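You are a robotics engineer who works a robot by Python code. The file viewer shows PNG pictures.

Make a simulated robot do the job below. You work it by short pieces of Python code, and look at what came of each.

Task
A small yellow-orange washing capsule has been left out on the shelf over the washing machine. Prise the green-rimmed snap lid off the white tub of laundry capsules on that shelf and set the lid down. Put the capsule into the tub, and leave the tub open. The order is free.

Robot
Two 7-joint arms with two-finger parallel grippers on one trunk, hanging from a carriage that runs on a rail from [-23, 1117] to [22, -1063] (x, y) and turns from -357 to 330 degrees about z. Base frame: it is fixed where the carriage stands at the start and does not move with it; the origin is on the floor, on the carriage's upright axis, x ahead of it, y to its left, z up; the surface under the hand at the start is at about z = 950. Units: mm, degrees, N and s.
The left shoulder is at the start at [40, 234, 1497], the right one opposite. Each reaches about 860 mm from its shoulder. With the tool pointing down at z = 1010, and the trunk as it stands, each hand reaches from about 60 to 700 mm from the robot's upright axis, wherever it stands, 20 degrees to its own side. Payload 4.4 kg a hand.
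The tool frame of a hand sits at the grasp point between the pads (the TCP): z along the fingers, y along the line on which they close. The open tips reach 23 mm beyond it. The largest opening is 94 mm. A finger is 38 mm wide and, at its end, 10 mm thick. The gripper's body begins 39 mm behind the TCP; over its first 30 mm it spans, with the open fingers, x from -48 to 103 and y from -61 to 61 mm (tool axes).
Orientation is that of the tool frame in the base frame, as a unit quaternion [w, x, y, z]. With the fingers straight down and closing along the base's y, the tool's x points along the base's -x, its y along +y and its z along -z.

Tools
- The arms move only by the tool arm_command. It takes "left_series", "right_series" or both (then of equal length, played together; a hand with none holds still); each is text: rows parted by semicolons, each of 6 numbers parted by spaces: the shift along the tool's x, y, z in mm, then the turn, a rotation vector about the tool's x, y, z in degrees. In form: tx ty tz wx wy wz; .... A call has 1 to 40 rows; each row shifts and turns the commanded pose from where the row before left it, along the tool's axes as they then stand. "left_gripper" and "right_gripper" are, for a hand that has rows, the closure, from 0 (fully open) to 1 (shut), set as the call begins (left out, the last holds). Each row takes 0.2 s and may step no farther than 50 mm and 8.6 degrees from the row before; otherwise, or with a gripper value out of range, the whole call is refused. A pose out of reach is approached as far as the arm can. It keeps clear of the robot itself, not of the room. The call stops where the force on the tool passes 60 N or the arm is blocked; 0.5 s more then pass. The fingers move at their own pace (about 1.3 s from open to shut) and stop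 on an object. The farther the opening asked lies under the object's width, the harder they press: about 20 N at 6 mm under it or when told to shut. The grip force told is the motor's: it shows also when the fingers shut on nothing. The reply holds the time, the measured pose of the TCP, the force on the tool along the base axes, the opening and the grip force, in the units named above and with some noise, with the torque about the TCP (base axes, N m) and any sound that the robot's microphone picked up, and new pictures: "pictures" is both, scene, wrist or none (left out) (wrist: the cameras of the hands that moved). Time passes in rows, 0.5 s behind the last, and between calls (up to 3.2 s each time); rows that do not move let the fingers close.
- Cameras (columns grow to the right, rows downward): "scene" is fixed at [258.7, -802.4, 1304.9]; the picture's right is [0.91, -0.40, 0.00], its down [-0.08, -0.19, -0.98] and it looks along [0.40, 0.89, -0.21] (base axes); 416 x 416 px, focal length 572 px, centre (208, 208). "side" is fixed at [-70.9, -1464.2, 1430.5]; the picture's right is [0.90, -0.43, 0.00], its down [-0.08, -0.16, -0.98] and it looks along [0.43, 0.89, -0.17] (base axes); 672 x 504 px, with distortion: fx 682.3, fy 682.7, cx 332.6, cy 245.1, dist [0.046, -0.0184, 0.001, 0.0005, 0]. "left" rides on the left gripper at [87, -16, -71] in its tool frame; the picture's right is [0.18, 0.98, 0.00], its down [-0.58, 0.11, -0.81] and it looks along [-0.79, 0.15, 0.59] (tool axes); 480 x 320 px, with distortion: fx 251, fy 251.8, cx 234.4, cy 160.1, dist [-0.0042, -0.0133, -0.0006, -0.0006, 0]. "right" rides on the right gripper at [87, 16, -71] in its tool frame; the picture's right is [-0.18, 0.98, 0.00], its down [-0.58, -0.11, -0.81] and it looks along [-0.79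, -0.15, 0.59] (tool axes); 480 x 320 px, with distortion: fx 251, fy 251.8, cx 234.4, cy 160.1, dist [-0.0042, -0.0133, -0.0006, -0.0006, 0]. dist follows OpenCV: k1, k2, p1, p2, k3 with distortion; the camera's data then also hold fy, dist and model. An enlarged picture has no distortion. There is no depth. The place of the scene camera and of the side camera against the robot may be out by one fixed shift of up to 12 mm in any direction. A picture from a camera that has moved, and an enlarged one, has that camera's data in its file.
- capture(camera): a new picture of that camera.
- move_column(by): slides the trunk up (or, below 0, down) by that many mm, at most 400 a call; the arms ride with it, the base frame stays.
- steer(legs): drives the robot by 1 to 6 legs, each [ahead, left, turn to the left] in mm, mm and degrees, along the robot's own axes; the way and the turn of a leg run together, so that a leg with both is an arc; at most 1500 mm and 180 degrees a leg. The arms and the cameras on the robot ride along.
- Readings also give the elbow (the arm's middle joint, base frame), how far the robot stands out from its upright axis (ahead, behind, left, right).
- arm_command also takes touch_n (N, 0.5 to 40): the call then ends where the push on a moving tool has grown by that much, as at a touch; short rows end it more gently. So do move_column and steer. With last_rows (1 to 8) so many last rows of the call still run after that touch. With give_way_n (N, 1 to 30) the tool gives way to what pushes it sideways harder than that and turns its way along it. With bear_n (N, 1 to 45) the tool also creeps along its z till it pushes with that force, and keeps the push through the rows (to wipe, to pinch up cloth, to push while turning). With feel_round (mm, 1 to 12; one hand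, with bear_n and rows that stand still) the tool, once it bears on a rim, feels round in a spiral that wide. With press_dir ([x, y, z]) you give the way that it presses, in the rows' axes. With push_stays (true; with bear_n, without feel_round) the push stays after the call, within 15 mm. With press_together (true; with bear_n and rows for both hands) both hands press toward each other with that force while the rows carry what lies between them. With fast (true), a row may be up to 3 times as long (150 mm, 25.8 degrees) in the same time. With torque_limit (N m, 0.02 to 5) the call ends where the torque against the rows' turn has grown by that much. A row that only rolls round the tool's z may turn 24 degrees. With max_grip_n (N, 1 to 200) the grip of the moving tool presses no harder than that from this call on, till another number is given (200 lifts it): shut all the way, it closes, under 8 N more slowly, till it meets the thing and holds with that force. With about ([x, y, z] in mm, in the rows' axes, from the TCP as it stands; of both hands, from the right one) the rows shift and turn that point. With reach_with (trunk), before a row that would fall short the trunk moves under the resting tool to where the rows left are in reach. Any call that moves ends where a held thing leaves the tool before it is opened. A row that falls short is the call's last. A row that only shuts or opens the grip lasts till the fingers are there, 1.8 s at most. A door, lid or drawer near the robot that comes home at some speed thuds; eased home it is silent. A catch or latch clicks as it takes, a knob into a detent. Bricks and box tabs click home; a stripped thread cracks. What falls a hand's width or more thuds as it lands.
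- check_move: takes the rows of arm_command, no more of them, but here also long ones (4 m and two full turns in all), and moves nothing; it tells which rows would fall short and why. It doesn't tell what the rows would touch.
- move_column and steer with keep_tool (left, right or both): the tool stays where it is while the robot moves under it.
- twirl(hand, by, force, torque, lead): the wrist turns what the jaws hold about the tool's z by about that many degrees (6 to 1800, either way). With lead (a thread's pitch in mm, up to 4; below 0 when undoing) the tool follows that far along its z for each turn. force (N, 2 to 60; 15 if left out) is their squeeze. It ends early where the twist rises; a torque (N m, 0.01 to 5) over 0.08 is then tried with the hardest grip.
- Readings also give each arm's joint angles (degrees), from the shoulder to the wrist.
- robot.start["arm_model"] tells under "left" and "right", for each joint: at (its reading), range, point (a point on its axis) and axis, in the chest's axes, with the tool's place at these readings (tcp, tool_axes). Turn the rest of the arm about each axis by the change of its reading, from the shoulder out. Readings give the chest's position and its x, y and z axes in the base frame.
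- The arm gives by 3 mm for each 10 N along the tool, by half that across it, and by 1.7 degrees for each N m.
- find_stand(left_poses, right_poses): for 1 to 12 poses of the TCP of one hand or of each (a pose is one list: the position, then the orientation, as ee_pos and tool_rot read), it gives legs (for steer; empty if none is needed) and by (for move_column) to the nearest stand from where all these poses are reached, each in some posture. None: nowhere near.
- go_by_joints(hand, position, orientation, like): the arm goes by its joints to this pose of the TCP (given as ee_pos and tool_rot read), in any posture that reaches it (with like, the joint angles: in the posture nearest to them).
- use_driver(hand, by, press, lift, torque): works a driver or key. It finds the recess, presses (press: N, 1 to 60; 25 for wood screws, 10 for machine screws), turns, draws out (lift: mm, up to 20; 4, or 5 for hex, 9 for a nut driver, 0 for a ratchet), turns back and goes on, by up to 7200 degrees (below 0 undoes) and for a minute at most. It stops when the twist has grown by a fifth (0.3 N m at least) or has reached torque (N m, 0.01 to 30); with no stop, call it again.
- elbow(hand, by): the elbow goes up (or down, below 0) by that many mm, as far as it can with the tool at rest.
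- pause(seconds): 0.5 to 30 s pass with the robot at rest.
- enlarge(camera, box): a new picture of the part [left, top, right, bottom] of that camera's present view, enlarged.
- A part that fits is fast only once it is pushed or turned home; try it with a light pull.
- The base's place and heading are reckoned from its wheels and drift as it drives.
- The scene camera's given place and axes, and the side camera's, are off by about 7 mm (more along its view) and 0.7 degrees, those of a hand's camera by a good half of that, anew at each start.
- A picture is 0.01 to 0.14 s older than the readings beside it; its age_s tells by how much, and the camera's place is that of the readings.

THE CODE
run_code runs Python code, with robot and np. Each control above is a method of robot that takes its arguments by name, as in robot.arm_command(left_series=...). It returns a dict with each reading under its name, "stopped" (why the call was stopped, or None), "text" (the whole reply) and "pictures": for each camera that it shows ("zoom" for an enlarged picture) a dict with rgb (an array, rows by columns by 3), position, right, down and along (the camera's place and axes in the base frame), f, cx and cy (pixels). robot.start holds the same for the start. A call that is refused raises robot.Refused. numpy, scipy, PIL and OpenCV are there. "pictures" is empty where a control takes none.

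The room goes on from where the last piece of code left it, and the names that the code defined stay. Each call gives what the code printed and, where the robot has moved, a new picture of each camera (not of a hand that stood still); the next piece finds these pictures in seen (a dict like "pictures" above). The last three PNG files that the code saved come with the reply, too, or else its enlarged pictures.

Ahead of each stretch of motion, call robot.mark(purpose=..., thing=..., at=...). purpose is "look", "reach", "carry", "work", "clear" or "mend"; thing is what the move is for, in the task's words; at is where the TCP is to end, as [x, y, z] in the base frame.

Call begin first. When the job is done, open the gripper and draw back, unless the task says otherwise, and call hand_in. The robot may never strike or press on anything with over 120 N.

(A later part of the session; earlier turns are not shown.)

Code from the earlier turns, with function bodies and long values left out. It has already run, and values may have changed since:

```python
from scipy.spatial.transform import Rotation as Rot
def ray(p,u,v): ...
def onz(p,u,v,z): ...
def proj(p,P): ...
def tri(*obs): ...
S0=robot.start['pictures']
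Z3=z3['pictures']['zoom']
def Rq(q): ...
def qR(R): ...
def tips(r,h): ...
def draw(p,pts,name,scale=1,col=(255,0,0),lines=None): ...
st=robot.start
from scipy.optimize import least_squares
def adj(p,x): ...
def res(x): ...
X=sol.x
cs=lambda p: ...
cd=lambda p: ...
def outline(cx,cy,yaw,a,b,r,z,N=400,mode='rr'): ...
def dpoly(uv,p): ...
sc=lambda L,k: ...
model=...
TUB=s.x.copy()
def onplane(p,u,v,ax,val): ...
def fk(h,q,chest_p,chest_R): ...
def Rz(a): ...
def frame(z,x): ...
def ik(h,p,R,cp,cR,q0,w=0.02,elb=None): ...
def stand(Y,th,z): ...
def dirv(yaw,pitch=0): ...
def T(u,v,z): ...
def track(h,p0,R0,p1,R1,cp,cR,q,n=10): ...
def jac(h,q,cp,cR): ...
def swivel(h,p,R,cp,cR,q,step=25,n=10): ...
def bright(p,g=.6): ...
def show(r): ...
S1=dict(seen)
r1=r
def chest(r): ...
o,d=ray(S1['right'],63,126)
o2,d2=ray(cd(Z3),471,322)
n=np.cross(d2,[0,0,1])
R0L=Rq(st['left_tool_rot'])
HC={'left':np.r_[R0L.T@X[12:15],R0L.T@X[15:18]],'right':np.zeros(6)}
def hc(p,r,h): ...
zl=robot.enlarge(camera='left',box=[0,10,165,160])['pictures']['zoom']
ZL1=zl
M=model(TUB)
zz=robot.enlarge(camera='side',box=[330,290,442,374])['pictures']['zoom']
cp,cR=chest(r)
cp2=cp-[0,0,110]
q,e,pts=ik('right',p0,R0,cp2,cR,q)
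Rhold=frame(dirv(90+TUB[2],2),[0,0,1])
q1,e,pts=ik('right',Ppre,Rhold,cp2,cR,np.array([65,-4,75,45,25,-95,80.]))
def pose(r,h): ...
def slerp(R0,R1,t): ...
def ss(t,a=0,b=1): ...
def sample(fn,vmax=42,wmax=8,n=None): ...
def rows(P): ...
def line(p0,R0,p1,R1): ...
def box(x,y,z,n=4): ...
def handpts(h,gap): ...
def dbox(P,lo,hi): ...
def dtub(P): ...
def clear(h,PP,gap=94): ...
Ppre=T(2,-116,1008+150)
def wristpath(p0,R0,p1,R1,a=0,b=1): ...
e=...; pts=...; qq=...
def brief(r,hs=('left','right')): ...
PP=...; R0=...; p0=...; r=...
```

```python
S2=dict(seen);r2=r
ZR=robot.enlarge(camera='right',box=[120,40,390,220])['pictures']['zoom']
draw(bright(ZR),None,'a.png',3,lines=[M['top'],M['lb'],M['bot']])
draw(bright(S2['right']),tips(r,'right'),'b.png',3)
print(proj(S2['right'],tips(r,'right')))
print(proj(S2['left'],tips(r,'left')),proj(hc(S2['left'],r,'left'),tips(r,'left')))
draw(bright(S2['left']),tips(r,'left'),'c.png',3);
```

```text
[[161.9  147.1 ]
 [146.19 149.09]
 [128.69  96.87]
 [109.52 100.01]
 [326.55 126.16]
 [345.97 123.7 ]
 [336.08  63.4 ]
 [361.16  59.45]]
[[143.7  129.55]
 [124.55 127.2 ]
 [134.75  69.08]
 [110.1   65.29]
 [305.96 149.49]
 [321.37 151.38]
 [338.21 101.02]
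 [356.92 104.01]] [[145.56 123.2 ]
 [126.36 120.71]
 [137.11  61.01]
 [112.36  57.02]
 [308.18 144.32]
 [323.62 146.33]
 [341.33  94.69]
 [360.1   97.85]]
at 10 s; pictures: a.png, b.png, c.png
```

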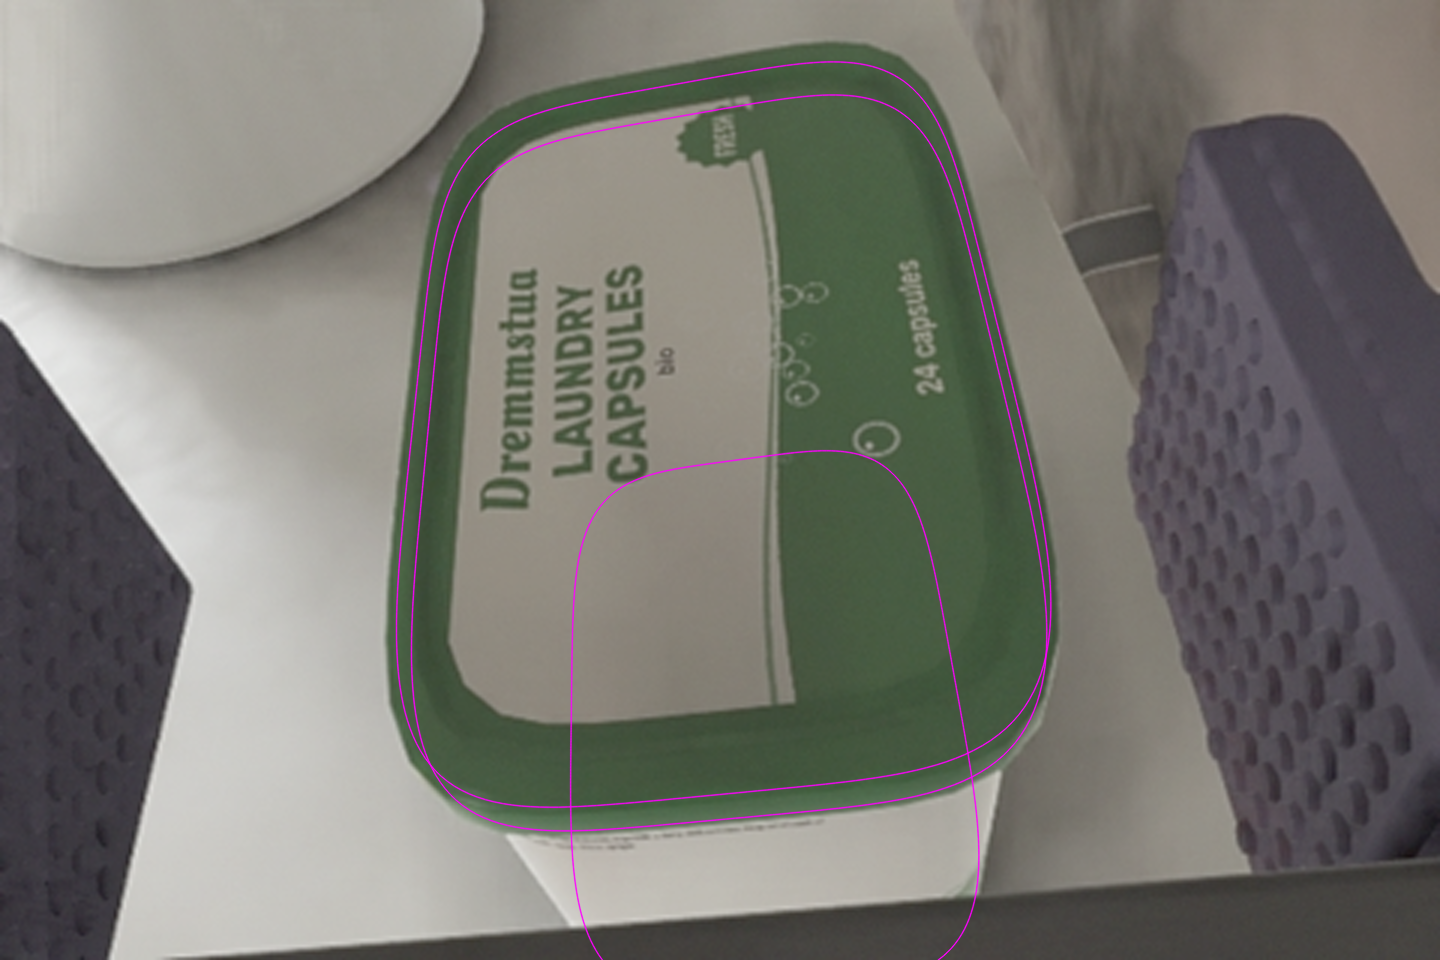

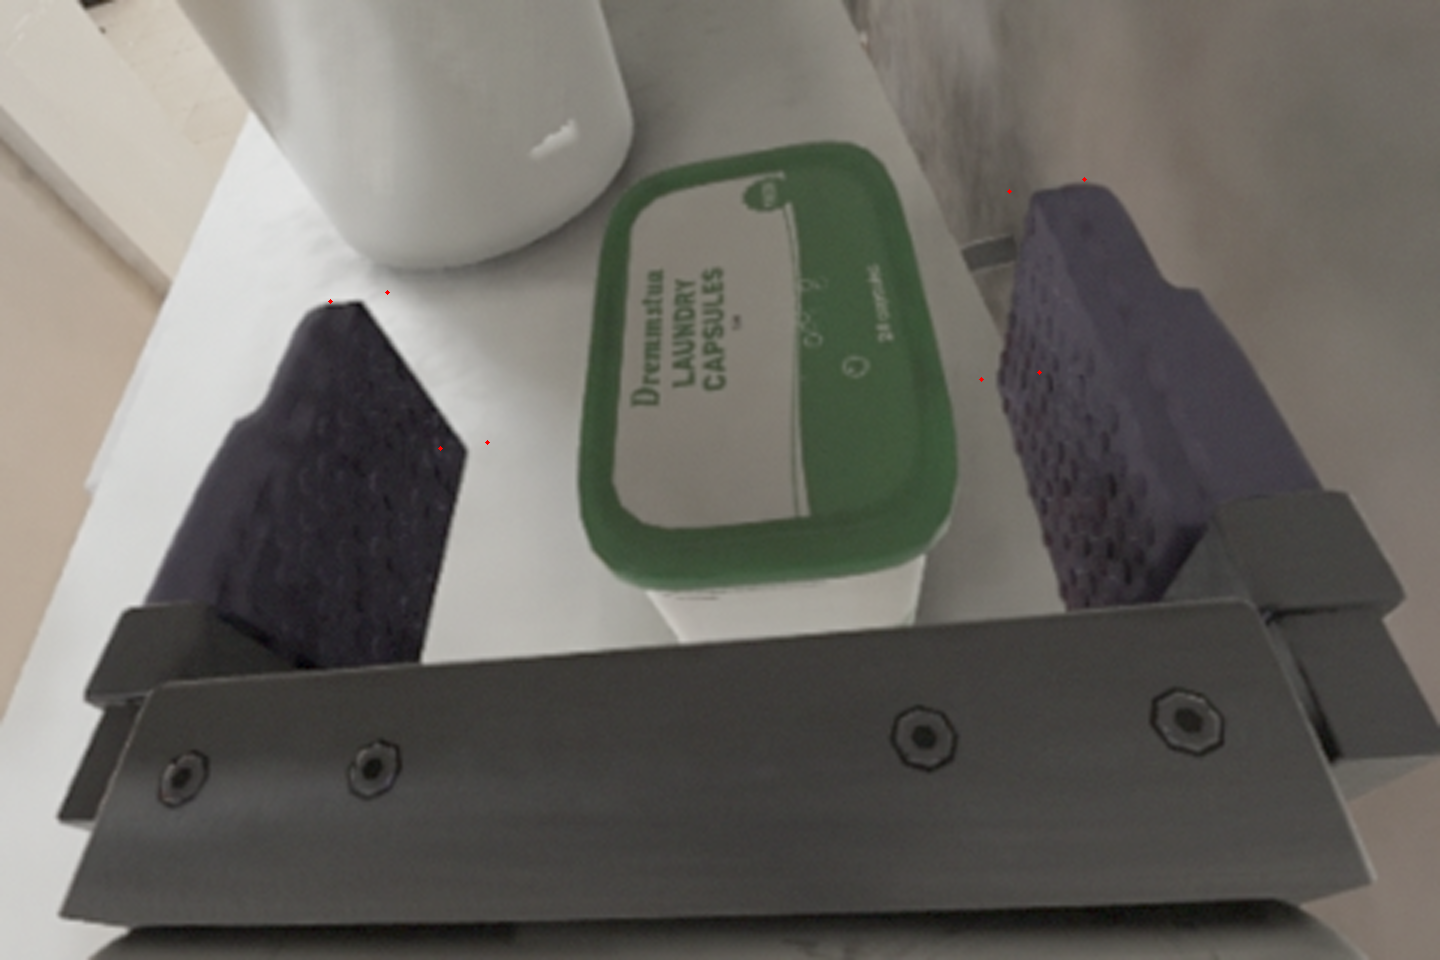

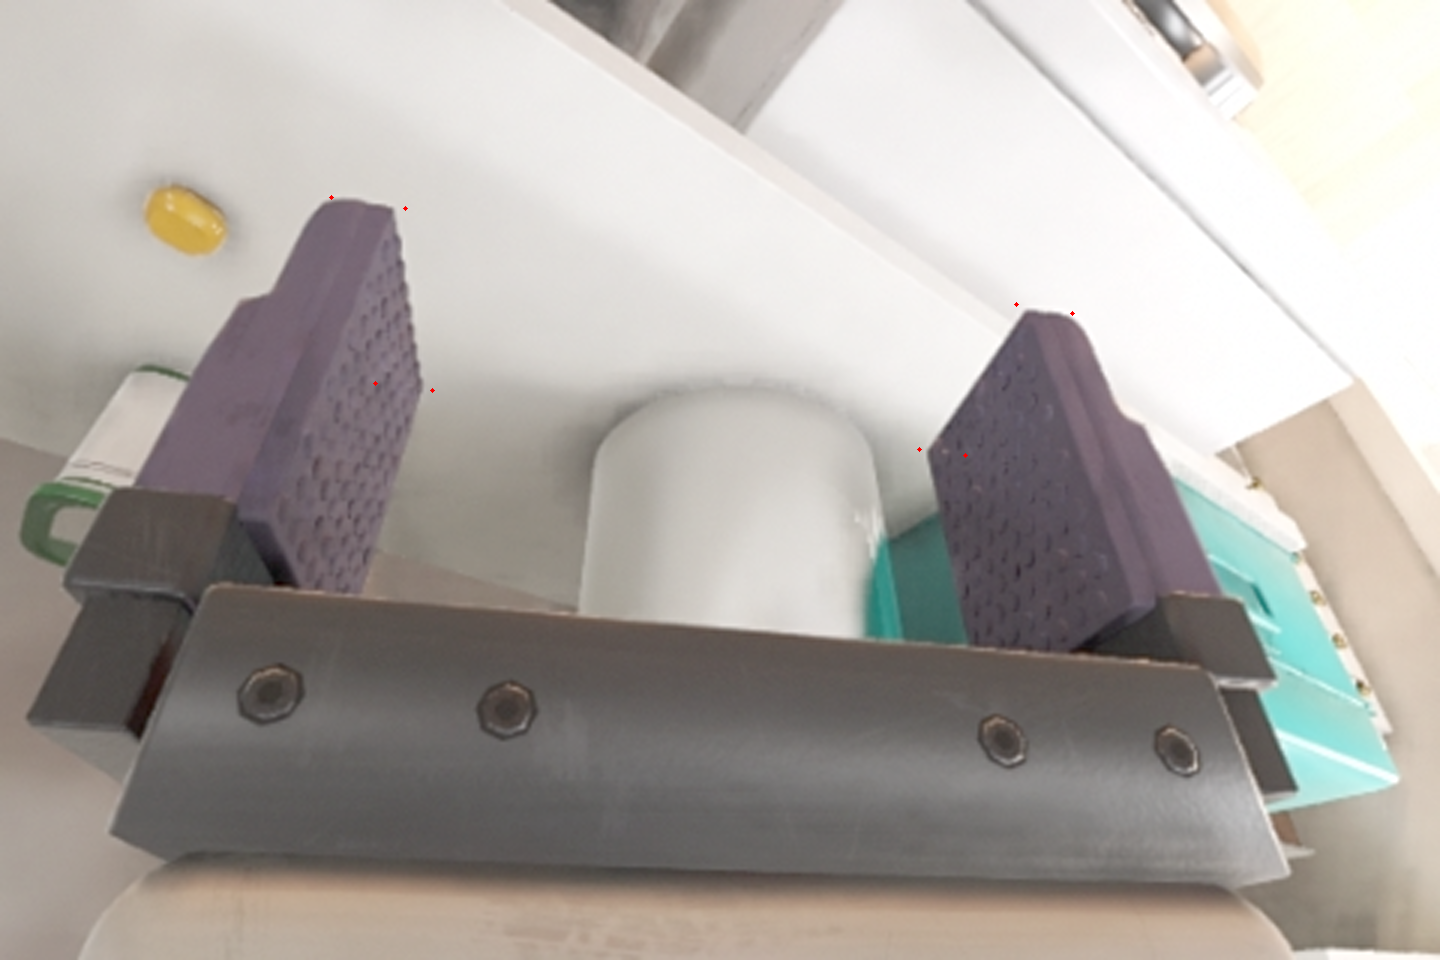

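```python
def toolcam(p,r,h):
    t,R=pose(r,h);q=dict(p);q['position']=R.T@(np.array(p['position'])-t)
    for k in('right','down','along'): q[k]=R.T@np.array(p[k])
    return q
TC={h:toolcam(S2[h],r2,h) for h in('left','right')}
for h in TC: print(TC[h]['position'],TC[h]['along'].round(4).tolist(),toolcam(S0[h],st,h)['position'],toolcam(S1[h],r1,h)['position'])
obs={'right':sc([(183,778),(374,769),(924,738),(1187,721),(361,301),(467,450),(998,380),(1031,193)],3),
     'left':sc([(270,693),(507,710),(1003,741),(1177,751),(393,207),(423,388),(928,452),(1028,311)],3)}
def feat(g):
    sx,sz,y1,y2,gy,gx,gz=g
    return np.array([[sx,-y2,sz],[sx,-y1,sz],[sx,y1,sz],[sx,y2,sz],[gx,-gy,gz],[-gx,-gy,gz],[-gx,gy,gz],[gx,gy,gz]])
lidR=sc([(388,640),(400,470),(430,220),(443,170),(475,122),(540,92),(700,60),(820,42),(880,48),(925,78),(955,140),(1005,330),(1054,560),(1058,640),(390,700),(410,760)],3)
lidRb=sc([(520,835),(600,833),(750,822),(900,806),(960,793),(1003,770)],3)
bodyR=sc([(508,836),(572,925),(1001,775),(981,895)],3)
def res3(x):
    r=[]
    for i,h in enumerate(('left','right')):
        r+=list(((proj(adj(TC[h],x[6*i:6*i+6]),feat(x[12:19]))-obs[h])/.5).ravel())
        r+=list(x[6*i:6*i+3]/3)+list(x[6*i+3:6*i+6]/.3)
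    r+=[(x[16]-48)/1.,(x[17]-18.5)/.5,(x[18]-23)/.5]
    R=Rq(r2['right_tool_rot']);p=adj(ZR,np.r_[R@x[6:9],R@x[9:12]])
    cx,cy,yaw,a,b,rr,zt=x[19:26]
    uv=proj(p,outline(cx,cy,yaw,a,b,rr,zt));r+=[dpoly(uv,q) for q in lidR]
    uv=proj(p,outline(cx,cy,yaw,a,b,rr,zt-8.3));r+=[dpoly(uv,q) for q in lidRb]
    r+=[(zt-1066)/1.5,(a-91)/1.5,(b-55)/.7]
    return r
s3=least_squares(res3,np.r_[np.zeros(12),30,-50,22,40,48,19,23,795,-135,-4.8,91,55,33,1066]);x=s3.x
print(x[:12].reshape(2,6),x[12:19],x[19:],s3.cost);print(s3.fun)
HC={'left':x[:6],'right':x[6:12]};LID=x[19:26].copy()
p=hc(ZR,r2,'right');cx,cy,yaw,a,b,rr,zt=LID
draw(bright(p),None,'a.png',3,lines=[outline(*LID),outline(cx,cy,yaw,a,b,rr,zt-8.3)]+[outline(cx,cy,yaw,a-o,b-o,rr-o,z) for o,z in((5.5,1045),(6.5,1005),(7,985))])
draw(hc(ZL1,r1,'left'),[[601.15,-196.5,968.2]],'b.png',2,lines=[outline(*LID),outline(cx,cy,yaw,a-8,b-8,rr-8,950)]);
```

```text
[ 89.16 -17.19 -71.43] [-0.7927, 0.1498, 0.5909] [ 87.3 -16.4 -70.7] [ 88.33 -16.37 -71.33]
[ 86.32  16.15 -71.32] [-0.7922, -0.1472, 0.5924] [ 86.94  17.04 -70.59] [ 85.68  15.42 -70.3 ]
[[-0.15 -0.62  0.36  0.05 -0.05 -0.29]
 [-2.04  0.44  4.31  0.1  -0.34  0.05]] [ 26.11 -49.67  22.19  40.42  48.94  18.59  22.87] [ 794.73 -132.32   -4.6    92.33   54.68   30.34 1066.32] 19.784322175608008
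[ 0.02  0.22 -0.3  -0.4   0.    0.04  0.31  0.19  0.73  0.96 -0.71 -0.63  0.69 -0.34 -0.73 -0.32 -0.05 -0.21  0.12  0.18 -0.16 -0.96  0.18  0.77  0.1   0.26
 -0.26 -0.46 -0.1  -0.42 -0.12 -0.7  -0.07 -0.54 -0.26  1.72  0.56 -0.37 -0.68  0.15  1.44  0.32 -1.13  0.17  0.94  0.18 -0.26  0.42  1.63  0.54  0.75  1.34
  0.04  0.27  0.11  0.19  1.4   0.48  1.79  0.37  2.11  1.76  0.29  0.25  0.68  0.15  0.52  0.88  1.65  0.21  0.88 -0.46]
at 10 s; pictures: a.png, b.png
```

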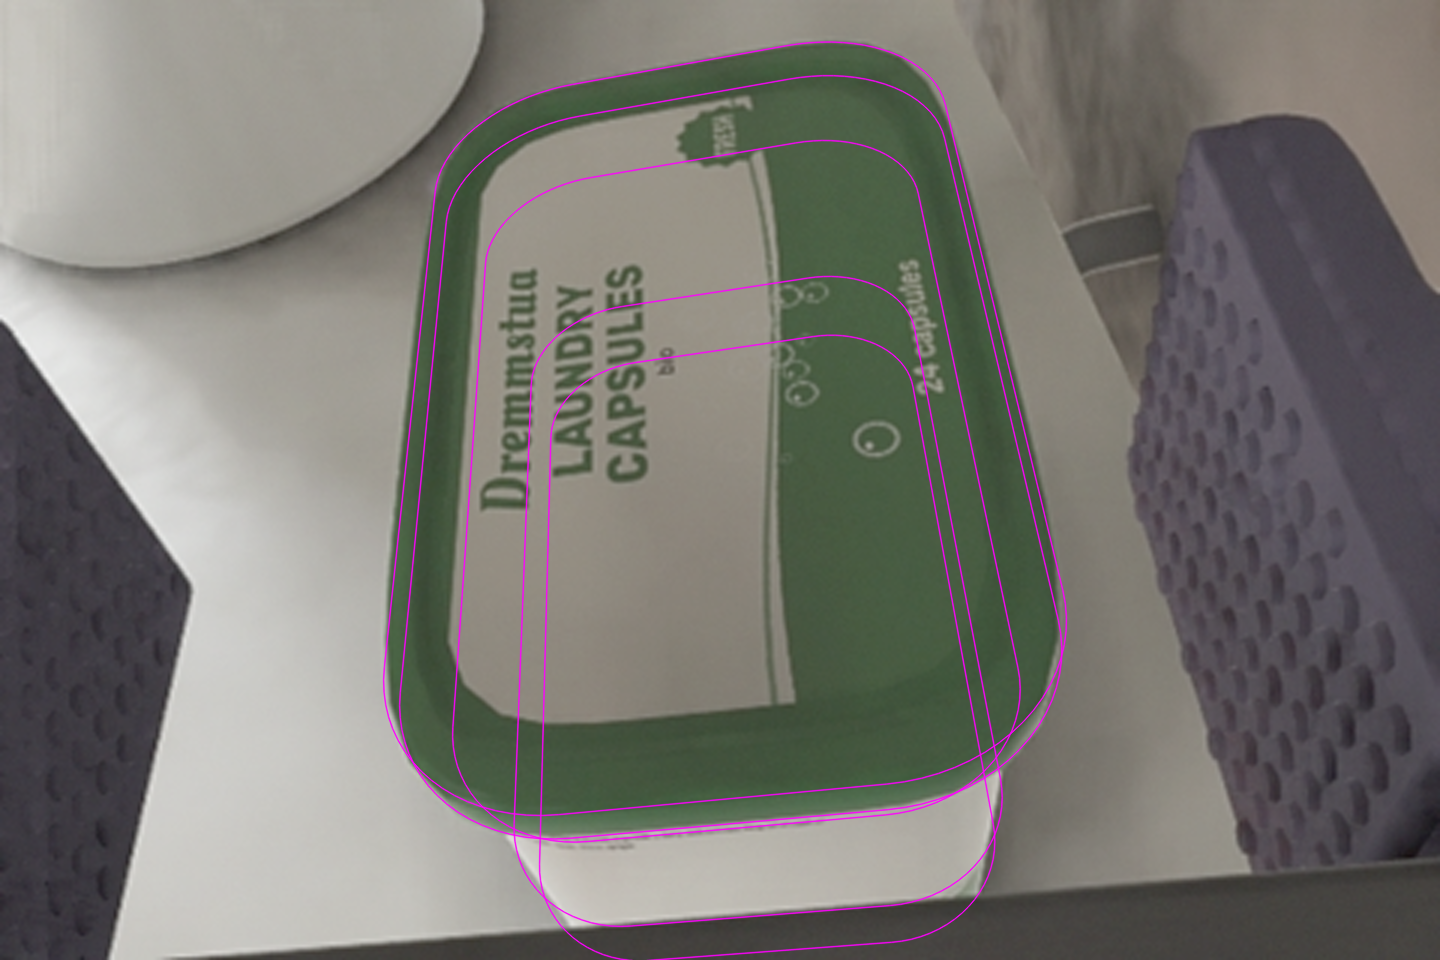

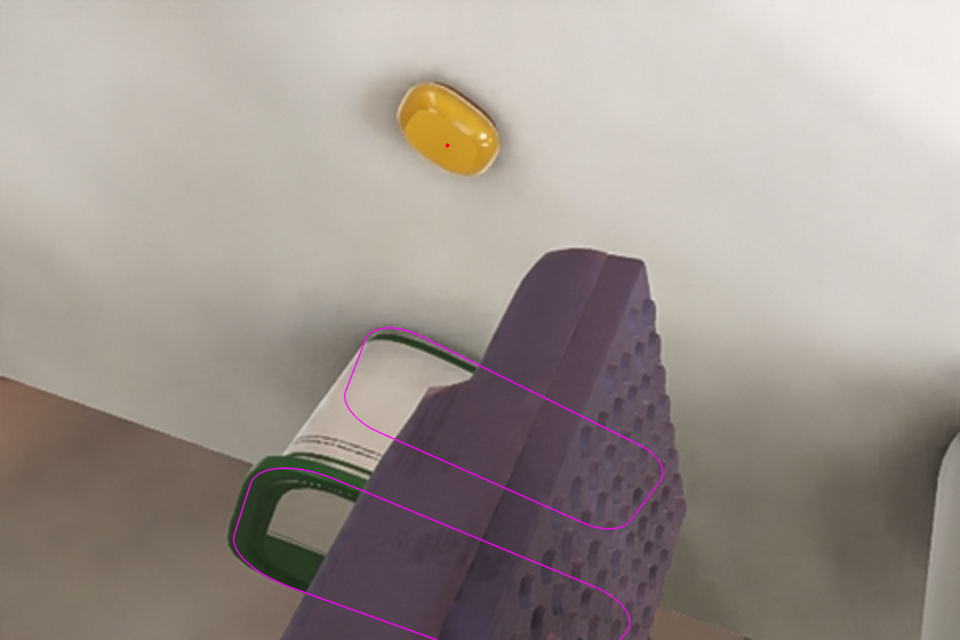

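```python
for h in TC: TC[h]['position']=np.array([87,16.2 if h=='right' else -16.2,-70.8])
def res3(x):
    r=[]
    for i,h in enumerate(('left','right')):
        r+=list(((proj(adj(TC[h],x[6*i:6*i+6]),feat(x[12:19]))-obs[h])/.5).ravel())
        r+=list(x[6*i:6*i+3]/3)+list(x[6*i+3:6*i+6]/.3)
    r+=[(x[16]-48)/1.,(x[17]-18.5)/.5,(x[18]-23)/.5]
    R=Rq(r2['right_tool_rot']);p=adj(ZR,np.r_[R@x[6:9],R@x[9:12]])
    cx,cy,yaw,a,b,rr,zt=x[19:26]
    uv=proj(p,outline(cx,cy,yaw,a,b,rr,zt,mode='se'));r+=[dpoly(uv,q) for q in lidR]
    uv=proj(p,outline(cx,cy,yaw,a,b,rr,zt-8.3,mode='se'));r+=[dpoly(uv,q) for q in lidRb]
    r+=[(zt-1066)/1.5,(a-90.7)/1.5,(b-55.3)/.7]
    return r
s3=least_squares(res3,np.r_[np.zeros(12),30,-50,22,40,48,19,23,795,-135,-4.8,91,55,5,1066]);x=s3.x
print(x[:12].reshape(2,6),x[12:19],x[19:],s3.cost)
HC={'left':x[:6],'right':x[6:12]};LID=x[19:26].copy()
print('elbow face',tri((cs(S2['scene']),311,262),(cd(S2['side']),374,280)),onplane(cs(S2['scene']),311,262,0,456),onplane(cd(S2['side']),374,280,0,456))
ax=Rz(1.2)@[1,0,0]
def planeof(p,u,v):
    o,d=ray(p,u,v);return o,np.cross(d,ax)
for uv,uv2 in(((0,300),(290,379)),((0,270),(290,407))):
    o,n=planeof(hc(S0['right'],st,'right'),*uv);o2,d2=ray(cd(Z3),*uv2);print('cab corner',o2+d2*((o-o2)@n)/(d2@n))
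z=robot.enlarge(camera='side',box=[300,190,510,348])
```

```text
[[ 1.52 -1.54  0.09  0.05  0.01 -0.29]
 [-3.21  0.34  4.11  0.1  -0.27  0.06]] [ 25.89 -49.35  22.09  40.25  48.72  18.5   22.89] [ 794.51 -133.36   -4.51   91.86   55.18    5.15 1066.47] 9.18300212900659
elbow face (array([ 452.98, -522.98, 1183.12]), [np.float64(0.3418966334552341), np.float64(0.3418966334552093)]) [ 456.   -518.04 1181.06] [ 456.   -518.12 1182.05]
cab corner [ 454.44 -535.89 1040.48]
cab corner [ 449.26 -545.31 1017.13]
at 10 s; pictures: 029_zoom.png
```

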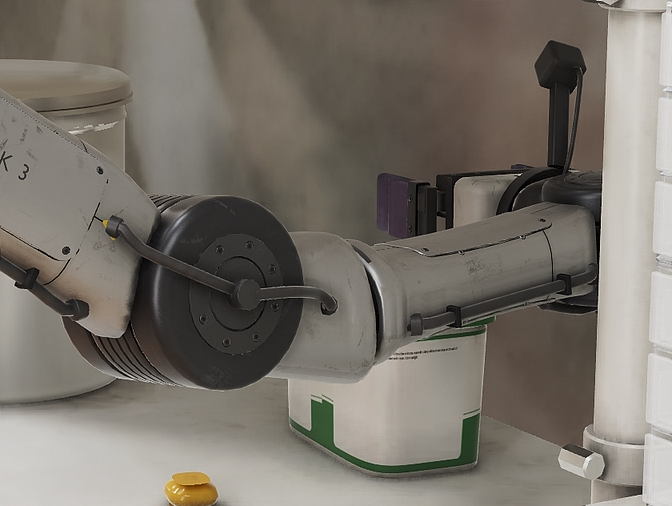

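```python
TUB[:7]=[794.5,-133.7,-4.55,91.5,55.2,5.0,1066.3];TUB[7]=1058
Rhold=frame(dirv(90+TUB[2],2),[0,0,1])
cp,cR=chest(r);q=np.array(r['right_joint angles'])
Pa=T(0,-112,1137)
q1,e,pts=ik('right',Pa,Rhold,cp,cR,np.array([54,5,40,40,60,-88,90.]));print(q1,e)
for t in np.linspace(0,1,5):
    a,b,c=fk('right',q+(q1-q)*t,cp,cR);print(round(t,2),'tcp',a.round(),'cam',(a+b@[87,16,-71]).round(),'wr',c[5].round(),'elb',c[3].round())
cp2=cp-[0,0,130]
for v in(-112,-90,-75,-60):
    qq,e,pts=ik('right',T(0,v,1006),Rhold,cp2,cR,q1);print(v,qq.round(),round(e,2),pts[3].round(),pts[5].round());RP=pts
def segd(a,b,c,d):
    t=np.linspace(0,1,30)[:,None];return np.linalg.norm((a+(b-a)*t)[:,None]-(c+(d-c)*t)[None],axis=2).min()
def lidpt(ang,a=None,b=None):
    O=outline(*TUB[:3],a or TUB[3],b or TUB[4],TUB[5],1062,N=2000,mode='se');d=dirv(ang+TUB[2]);return O[np.argmin(O@d)]
for ang in(5,10,15):
    Rpr=frame(dirv(ang+TUB[2]),[0,1,0]);Ppr=lidpt(ang)-Rpr[:,2]*18.5;print('ang',ang,lidpt(ang),Ppr)
    p0,R0=pose(r,'left');p0=p0-[0,0,130];qq=np.array(r['left_joint angles'])
    PP=sample(wristpath(p0,R0,Ppr,Rpr))
    for i,(p,R) in enumerate(PP):
        qq,e,pts=ik('left',p,R,cp2,cR,qq)
        if i%4==0 or i==len(PP)-1: print('  ',p.round(),qq.round(),round(e,1),pts[3].round(),'arm-arm',segd(pts[3],pts[5],RP[3],RP[5]).round())
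```

```text
[ 53.38   4.99  39.55  39.49  59.94 -88.13  87.53] 0.000623950640426422
0.0 tcp [ 786. -251. 1155.] cam [ 797. -321. 1244.] wr [ 773. -413. 1161.] elb [ 451. -468. 1171.]
0.25 tcp [ 791. -254. 1158.] cam [ 799. -323. 1248.] wr [ 776. -415. 1164.] elb [ 451. -453. 1175.]
0.5 tcp [ 793. -255. 1156.] cam [ 800. -324. 1246.] wr [ 777. -416. 1161.] elb [ 451. -437. 1178.]
0.75 tcp [ 792. -252. 1148.] cam [ 799. -321. 1238.] wr [ 776. -413. 1154.] elb [ 450. -421. 1181.]
1.0 tcp [ 786. -245. 1137.] cam [ 796. -314. 1226.] wr [ 773. -407. 1143.] elb [ 448. -406. 1185.]
-112 [ 53.   5.  40.  39.  60. -88.  87.] 0.0 [ 448. -406. 1055.] [ 773. -407. 1012.]
-90 [ 55.   4.  39.  36.  59. -86.  86.] 0.0 [ 452. -399. 1063.] [ 774. -385. 1012.]
-75 [ 56.   4.  39.  33.  59. -84.  85.] 0.0 [ 455. -395. 1070.] [ 776. -370. 1012.]
-60 [ 58.   4.  38.  30.  59. -82.  83.] 0.01 [ 459. -391. 1079.] [ 777. -355. 1012.]
ang 5 [ 736.01 -184.73 1062.  ] [ 717.51 -184.88 1062.  ]
   [ 306.  -61. 1115.] [  78.   31.  -73.  128.   89. -104.   96.] 0.0 [ 170.  225. 1197.] arm-arm 415.0
   [ 396.  -43. 1082.] [  83.   25.  -86.  118.   65. -103.   71.] 0.0 [ 202.  200. 1214.] arm-arm 356.0
   [ 506.  -47. 1067.] [ 87.  16. -99. 104.  41. -91.  51.] 0.0 [ 244.  156. 1235.] arm-arm 297.0
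   [ 610.  -84. 1067.] [  90.    5. -110.   87.   21.  -74.   40.] 0.0 [ 282.   94. 1243.] arm-arm 250.0
   [ 693. -153. 1066.] [  88.   -9. -120.   65.   -2.  -56.   37.] 0.0 [ 309.   13. 1226.] arm-arm 208.0
   [ 718. -185. 1062.] [  85.  -14. -124.   54.  -13.  -48.   40.] 0.0 [ 313.  -24. 1210.] arm-arm 193.0
ang 10 [ 736.45 -194.11 1062.  ] [ 718.04 -195.87 1062.  ]
   [ 306.  -61. 1115.] [  78.   31.  -73.  128.   89. -104.   96.] 0.0 [ 170.  225. 1197.] arm-arm 415.0
   [ 394.  -47. 1082.] [  83.   25.  -86.  118.   66. -104.   73.] 0.0 [ 206.  197. 1214.] arm-arm 352.0
   [ 502.  -53. 1066.] [  88.   15. -100.  104.   43.  -94.   53.] 0.0 [ 250.  148. 1238.] arm-arm 287.0
   [ 606.  -93. 1065.] [  90.    2. -111.   86.   23.  -79.   41.] 0.0 [ 289.   79. 1247.] arm-arm 233.0
   [ 692. -163. 1065.] [  88.  -12. -122.   63.    3.  -60.   37.] 0.0 [ 313.   -9. 1229.] arm-arm 185.0
   [ 718. -196. 1062.] [  86.  -18. -126.   51.   -6.  -52.   38.] 0.0 [ 316.  -48. 1211.] arm-arm 168.0
ang 15 [ 737.22 -199.66 1062.  ] [ 719.03 -203.01 1062.  ]
   [ 306.  -61. 1115.] [  78.   31.  -73.  128.   89. -104.   96.] 0.0 [ 170.  225. 1197.] arm-arm 415.0
   [ 391.  -50. 1081.] [  83.   24.  -86.  118.   67. -105.   74.] 0.0 [ 209.  194. 1214.] arm-arm 348.0
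   [ 498.  -58. 1065.] [  88.   13. -100.  103.   45.  -96.   55.] 0.0 [ 255.  141. 1239.] arm-arm 278.0
   [ 602.  -98. 1064.] [  91.    0. -112.   85.   26.  -82.   42.] 0.0 [ 294.   66. 1250.] arm-arm 220.0
   [ 691. -170. 1064.] [  88.  -15. -123.   60.    8.  -64.   36.] 0.0 [ 316.  -28. 1230.] arm-arm 166.0
   [ 719. -203. 1062.] [  85.  -22. -128.   47.    1.  -55.   36.] 0.0 [ 316.  -71. 1209.] arm-arm 147.0
at 10 s; pictures: none, as the robot has not moved
```

```python
robot.mark(purpose='reach',thing='white tub of laundry capsules',at=T(0,-112,1007).round().tolist())
r=robot.go_by_joints(hand='right',position=Pa.tolist(),orientation=[float(v) for v in qR(Rhold)],like=q1.tolist());brief(r,['right'])
if r['stopped'] is None and r['right_elbow'][1]>-430 and r['right_elbow'][2]>1165:
    r=robot.move_column(by=round(1007-r['right_ee_pos'][2],1));brief(r)
```

```text
t 11.7 stopped: None chest [7.3, -297.2, 1386.6]
  right [785.4, -244.6, 1136.3] z [0.086, 0.996, -0.034] F [-0.3, -0.3, -1.5] M [0.05, -0.01, 0.0] gap 94.1 0.1 
     q [53.3, 5.1, 39.2, 39.4, 60.5, -87.8, 87.3] elb [448.5, -404.8, 1185.2]
t 14.0 stopped: None chest [6.7, -296.7, 1258.5]
  left [305.1, -61.7, 1116.1] z [0.0, -0.002, -1.0] F [-0.6, 0.0, 0.1] M [-0.01, 0.01, -0.04] gap 94.3 0.1 
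     q [78.3, 31.0, -73.6, 128.5, 88.4, -104.2, 95.8] elb [173.0, 226.0, 1199.0]
  right [785.1, -245.8, 1008.6] z [0.084, 0.996, -0.034] F [0.3, -0.7, -0.3] M [0.0, -0.02, 0.0] gap 94.1 0.1 
     q [53.3, 5.2, 39.3, 39.3, 60.4, -87.8, 87.2] elb [447.4, -405.9, 1054.9]
at 14 s; pictures: scene, right, left, side
```

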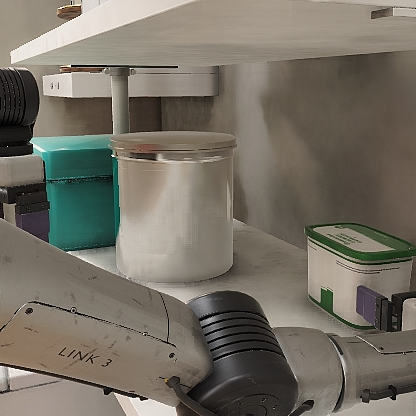

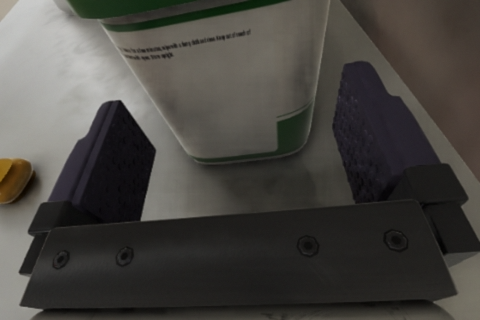

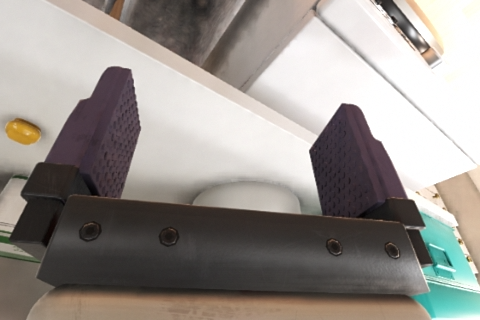

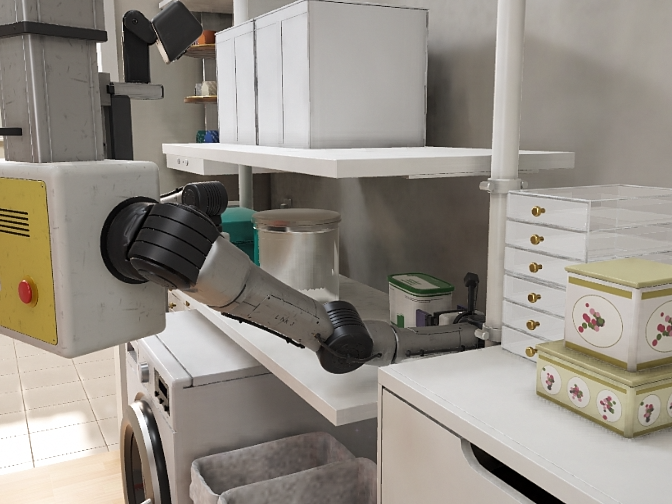

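```python
S3=dict(seen);r3=r
def tubline(o,z,n=5.0): return outline(*TUB[:3],TUB[3]-o,TUB[4]-o,n,z,mode='se')
p=hc(S3['right'],r,'right')
def front(p,L): 
    C=(L-p['position']);k=(C@p['along']>20)&(np.hypot(C@p['right'],C@p['down'])<1.5*(C@p['along']));return L[k]
draw(bright(p),None,'a.png',3,lines=[front(p,L) for L in [tubline(0,1058),tubline(5.8,1027),tubline(6.8,989),tubline(8,950)]])
print(toolcam(S3['right'],r,'right')['position'])
z=robot.enlarge(camera='scene',box=[290,215,416,341])['pictures']['zoom'];draw(bright(cs(z)),tips(r,'right'),'b.png',2);
```

```text
[ 86.14  15.99 -71.59]
at 14 s; pictures: a.png, b.png
```

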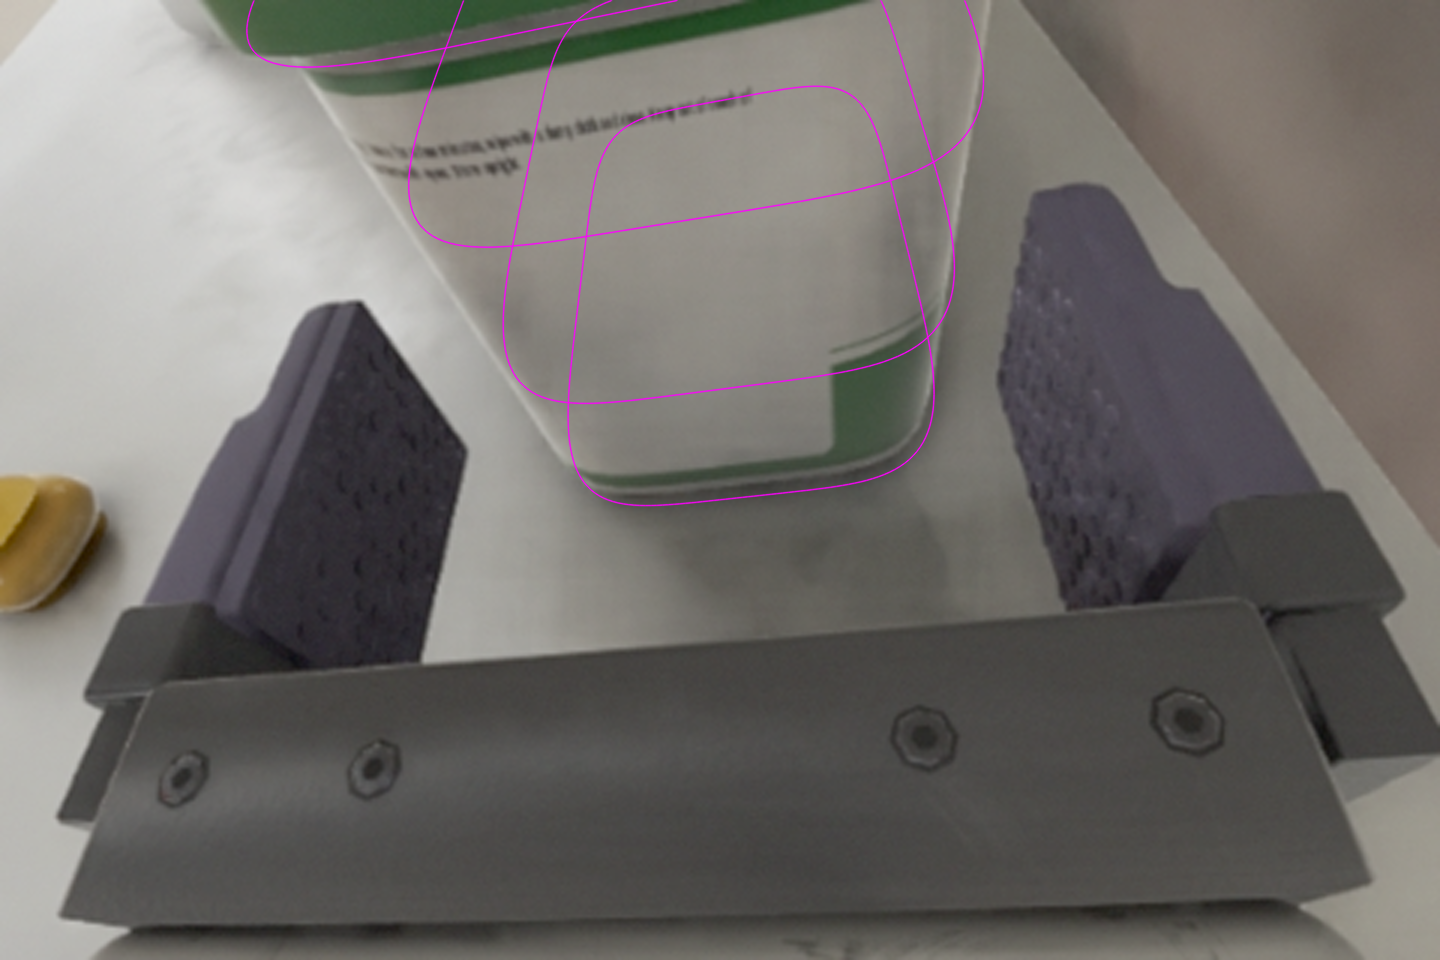

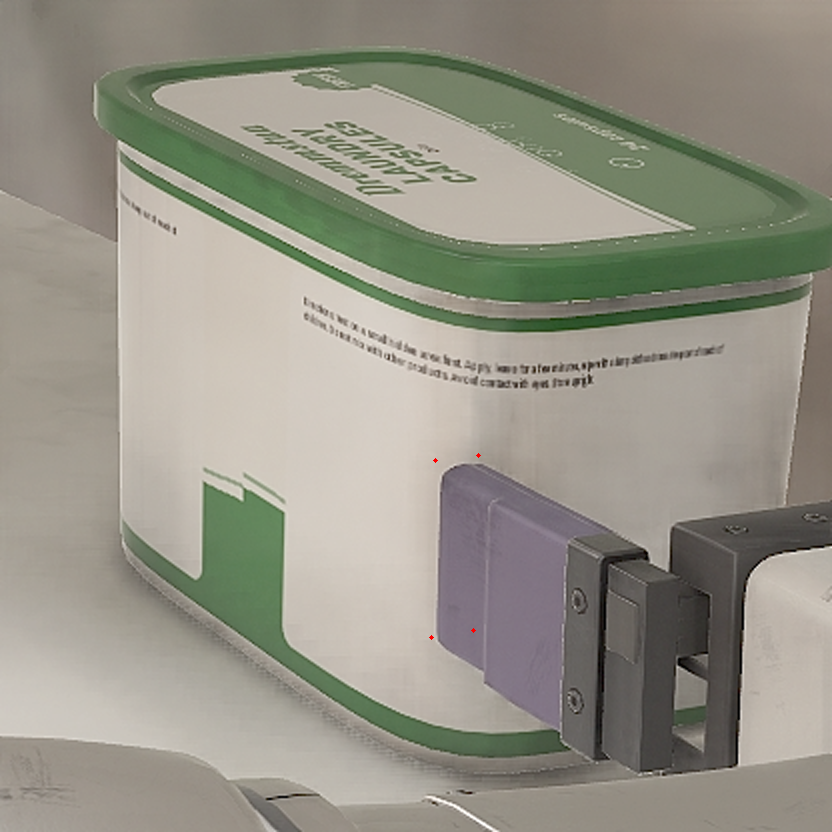

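```python
TUB[0]-=0.7
Rpr=frame(dirv(10+TUB[2]),[0,1,0]);Edge=lidpt(10);Plpre=Edge-Rpr[:,2]*(23+18)
p0,R0=pose(r,'left');PL=sample(wristpath(p0,R0,Plpre,Rpr));clear('left',PL[::3]+PL[-1:],30)
p1,R1=pose(r,'right');PR=sample(line(p1,R1,T(0,-92,1006),Rhold),n=len(PL)-1)
ck=robot.check_move(left_series=rows(PL),right_series=rows(PR));print(ck['text'])
if 'every row' in ck['text']:
    robot.mark(purpose='reach',thing='green-rimmed snap lid and the white tub',at=Plpre.round().tolist())
    r=robot.arm_command(left_series=rows(PL),right_series=rows(PR),left_gripper=0.76);brief(r)
    if r['stopped'] is None:
        robot.mark(purpose='reach',thing='white tub of laundry capsules',at=T(0,-71,1006).round().tolist())
        r=robot.arm_command(right_series=rows(sample(line(*PR[-1],T(0,-71,1006),Rhold),vmax=3)),touch_n=1.8);brief(r,['right'])
```

```text
[ 305.  -62. 1116.] shelf 156 upper 42 tub 392 pole 519 cab 459 tin 241 caps 302
[ 363.  -50. 1090.] shelf 116 upper 51 tub 340 pole 481 cab 447 tin 200 caps 250
[ 439.  -47. 1072.] shelf 86 upper 64 tub 278 pole 431 cab 421 tin 152 caps 189
[ 517.  -61. 1066.] shelf 77 upper 97 tub 201 pole 389 cab 367 tin 129 caps 134
[ 590.  -94. 1066.] shelf 76 upper 138 tub 122 pole 343 cab 322 tin 139 caps 81
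[ 653. -145. 1066.] shelf 66 upper 187 tub 58 pole 292 cab 295 tin 153 caps 48
[ 695. -198. 1062.] shelf 60 upper 222 tub 25 pole 247 cab 286 tin 180 caps 30
[ 695. -198. 1062.] shelf 60 upper 222 tub 25 pole 247 cab 286 tin 180 caps 30
every row is in reach
t 18.0 stopped: None chest [7.2, -297.6, 1255.9]
  left [692.6, -197.7, 1061.2] z [0.995, 0.096, 0.002] F [-0.2, 0.1, 0.1] M [-0.02, 0.04, 0.02] gap 22.0 0.0 
     q [83.9, -13.5, -119.1, 60.1, -9.8, -57.7, 32.4] elb [312.1, -17.8, 1205.7]
  right [786.6, -225.0, 1005.7] z [0.074, 0.997, -0.03] F [0.5, -0.3, 0.3] M [0.02, 0.01, 0.01] gap 94.1 0.2 
     q [55.0, 4.8, 38.8, 35.3, 60.0, -85.8, 85.8] elb [450.1, -399.1, 1066.4]
  * left joints allow a turn about the tool's z of [220.0, -190.0]
  * right joints allow a turn about the tool's z of [90.0, -260.0]
t 19.9 stopped: stopped in row 7 (right hand): the force on the tool changed by as much as was asked; the commanded pose now lies on the row's line, as far along as the tool got chest [7.1, -297.7, 1255.9]
  right [788.7, -213.9, 1005.0] z [0.076, 0.997, -0.032] F [0.0, -1.3, 1.0] M [0.02, 0.02, 0.03] gap 94.1 0.1 
     q [56.2, 4.7, 38.6, 32.5, 59.8, -84.2, 84.6] elb [455.2, -400.2, 1070.7]
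  * right joints allow a turn about the tool's z of [90.0, -260.0]
  * stopped in row 7 (right hand) the force on the tool changed by as much as was asked; the commanded pose now lies on the row's line, as far along as the tool got
at 20 s; pictures: scene, right, left, side
```

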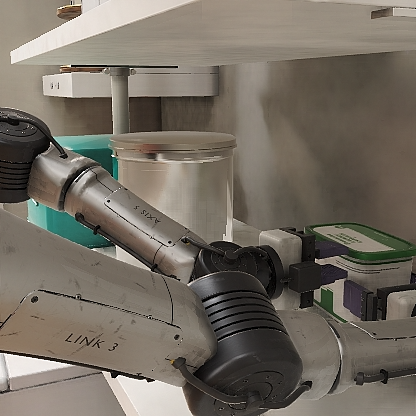

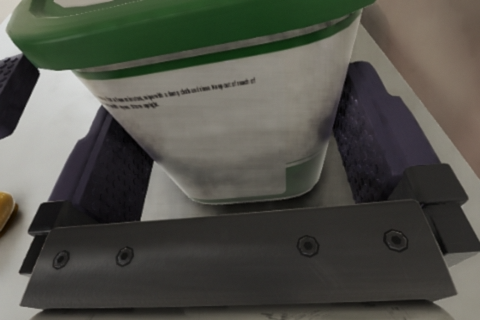

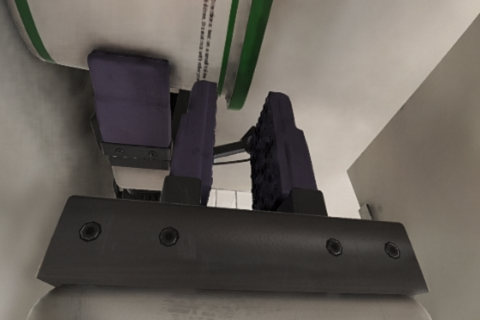

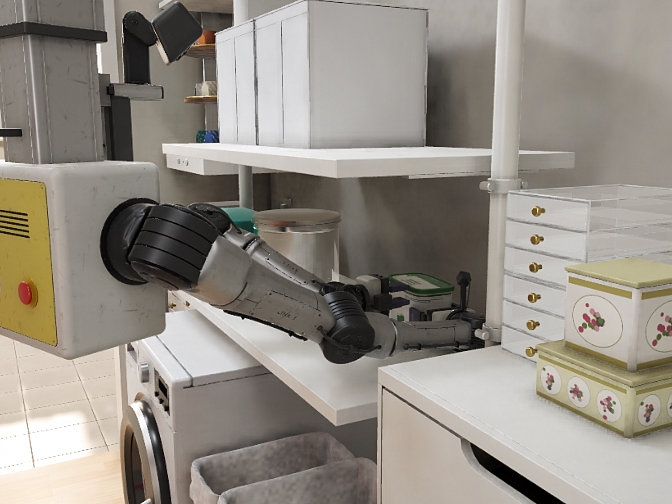

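```python
robot.mark(purpose='reach',thing='white tub of laundry capsules',at=r['right_ee_pos'])
r=robot.arm_command(right_series='0 0 0 0 0 0',right_gripper=0.15);brief(r)
r4=r
pl=hc(robot.capture(camera='left')['pictures']['left'],r,'left');PL4=pl
draw(bright(pl),None,'a.png',3,lines=[front(pl,L) for L in [tubline(0,1058),tubline(0,1066.3),tubline(5,1056)]])
z=robot.enlarge(camera='scene',box=[290,215,416,341])['pictures']['zoom'];draw(bright(cs(z)),tips(r,'left'),'b.png',2);
```

```text
t 20.6 stopped: None chest [7.1, -297.6, 1255.9]
  left [692.6, -198.3, 1060.5] z [0.995, 0.097, 0.001] F [-0.2, -0.2, 0.3] M [-0.02, 0.02, -0.02] gap 22.0 0.0 
     q [83.8, -13.5, -119.0, 60.0, -9.9, -57.6, 32.5] elb [312.4, -19.0, 1200.2]
  right [788.6, -213.8, 1005.0] z [0.076, 0.997, -0.032] F [-0.2, -1.0, -0.7] M [0.01, -0.02, 0.03] gap 92.2 20.2 
     q [56.2, 4.7, 38.6, 32.5, 59.8, -84.2, 84.5] elb [455.2, -400.2, 1070.7]
  * left_mean force [0.17, 0.15, 0.12]
  * right_mean force [-0.05, -0.14, 0.01]
  * right joints allow a turn about the tool's z of [90.0, -260.0]
at 21 s; pictures: scene, side, a.png, b.png
```

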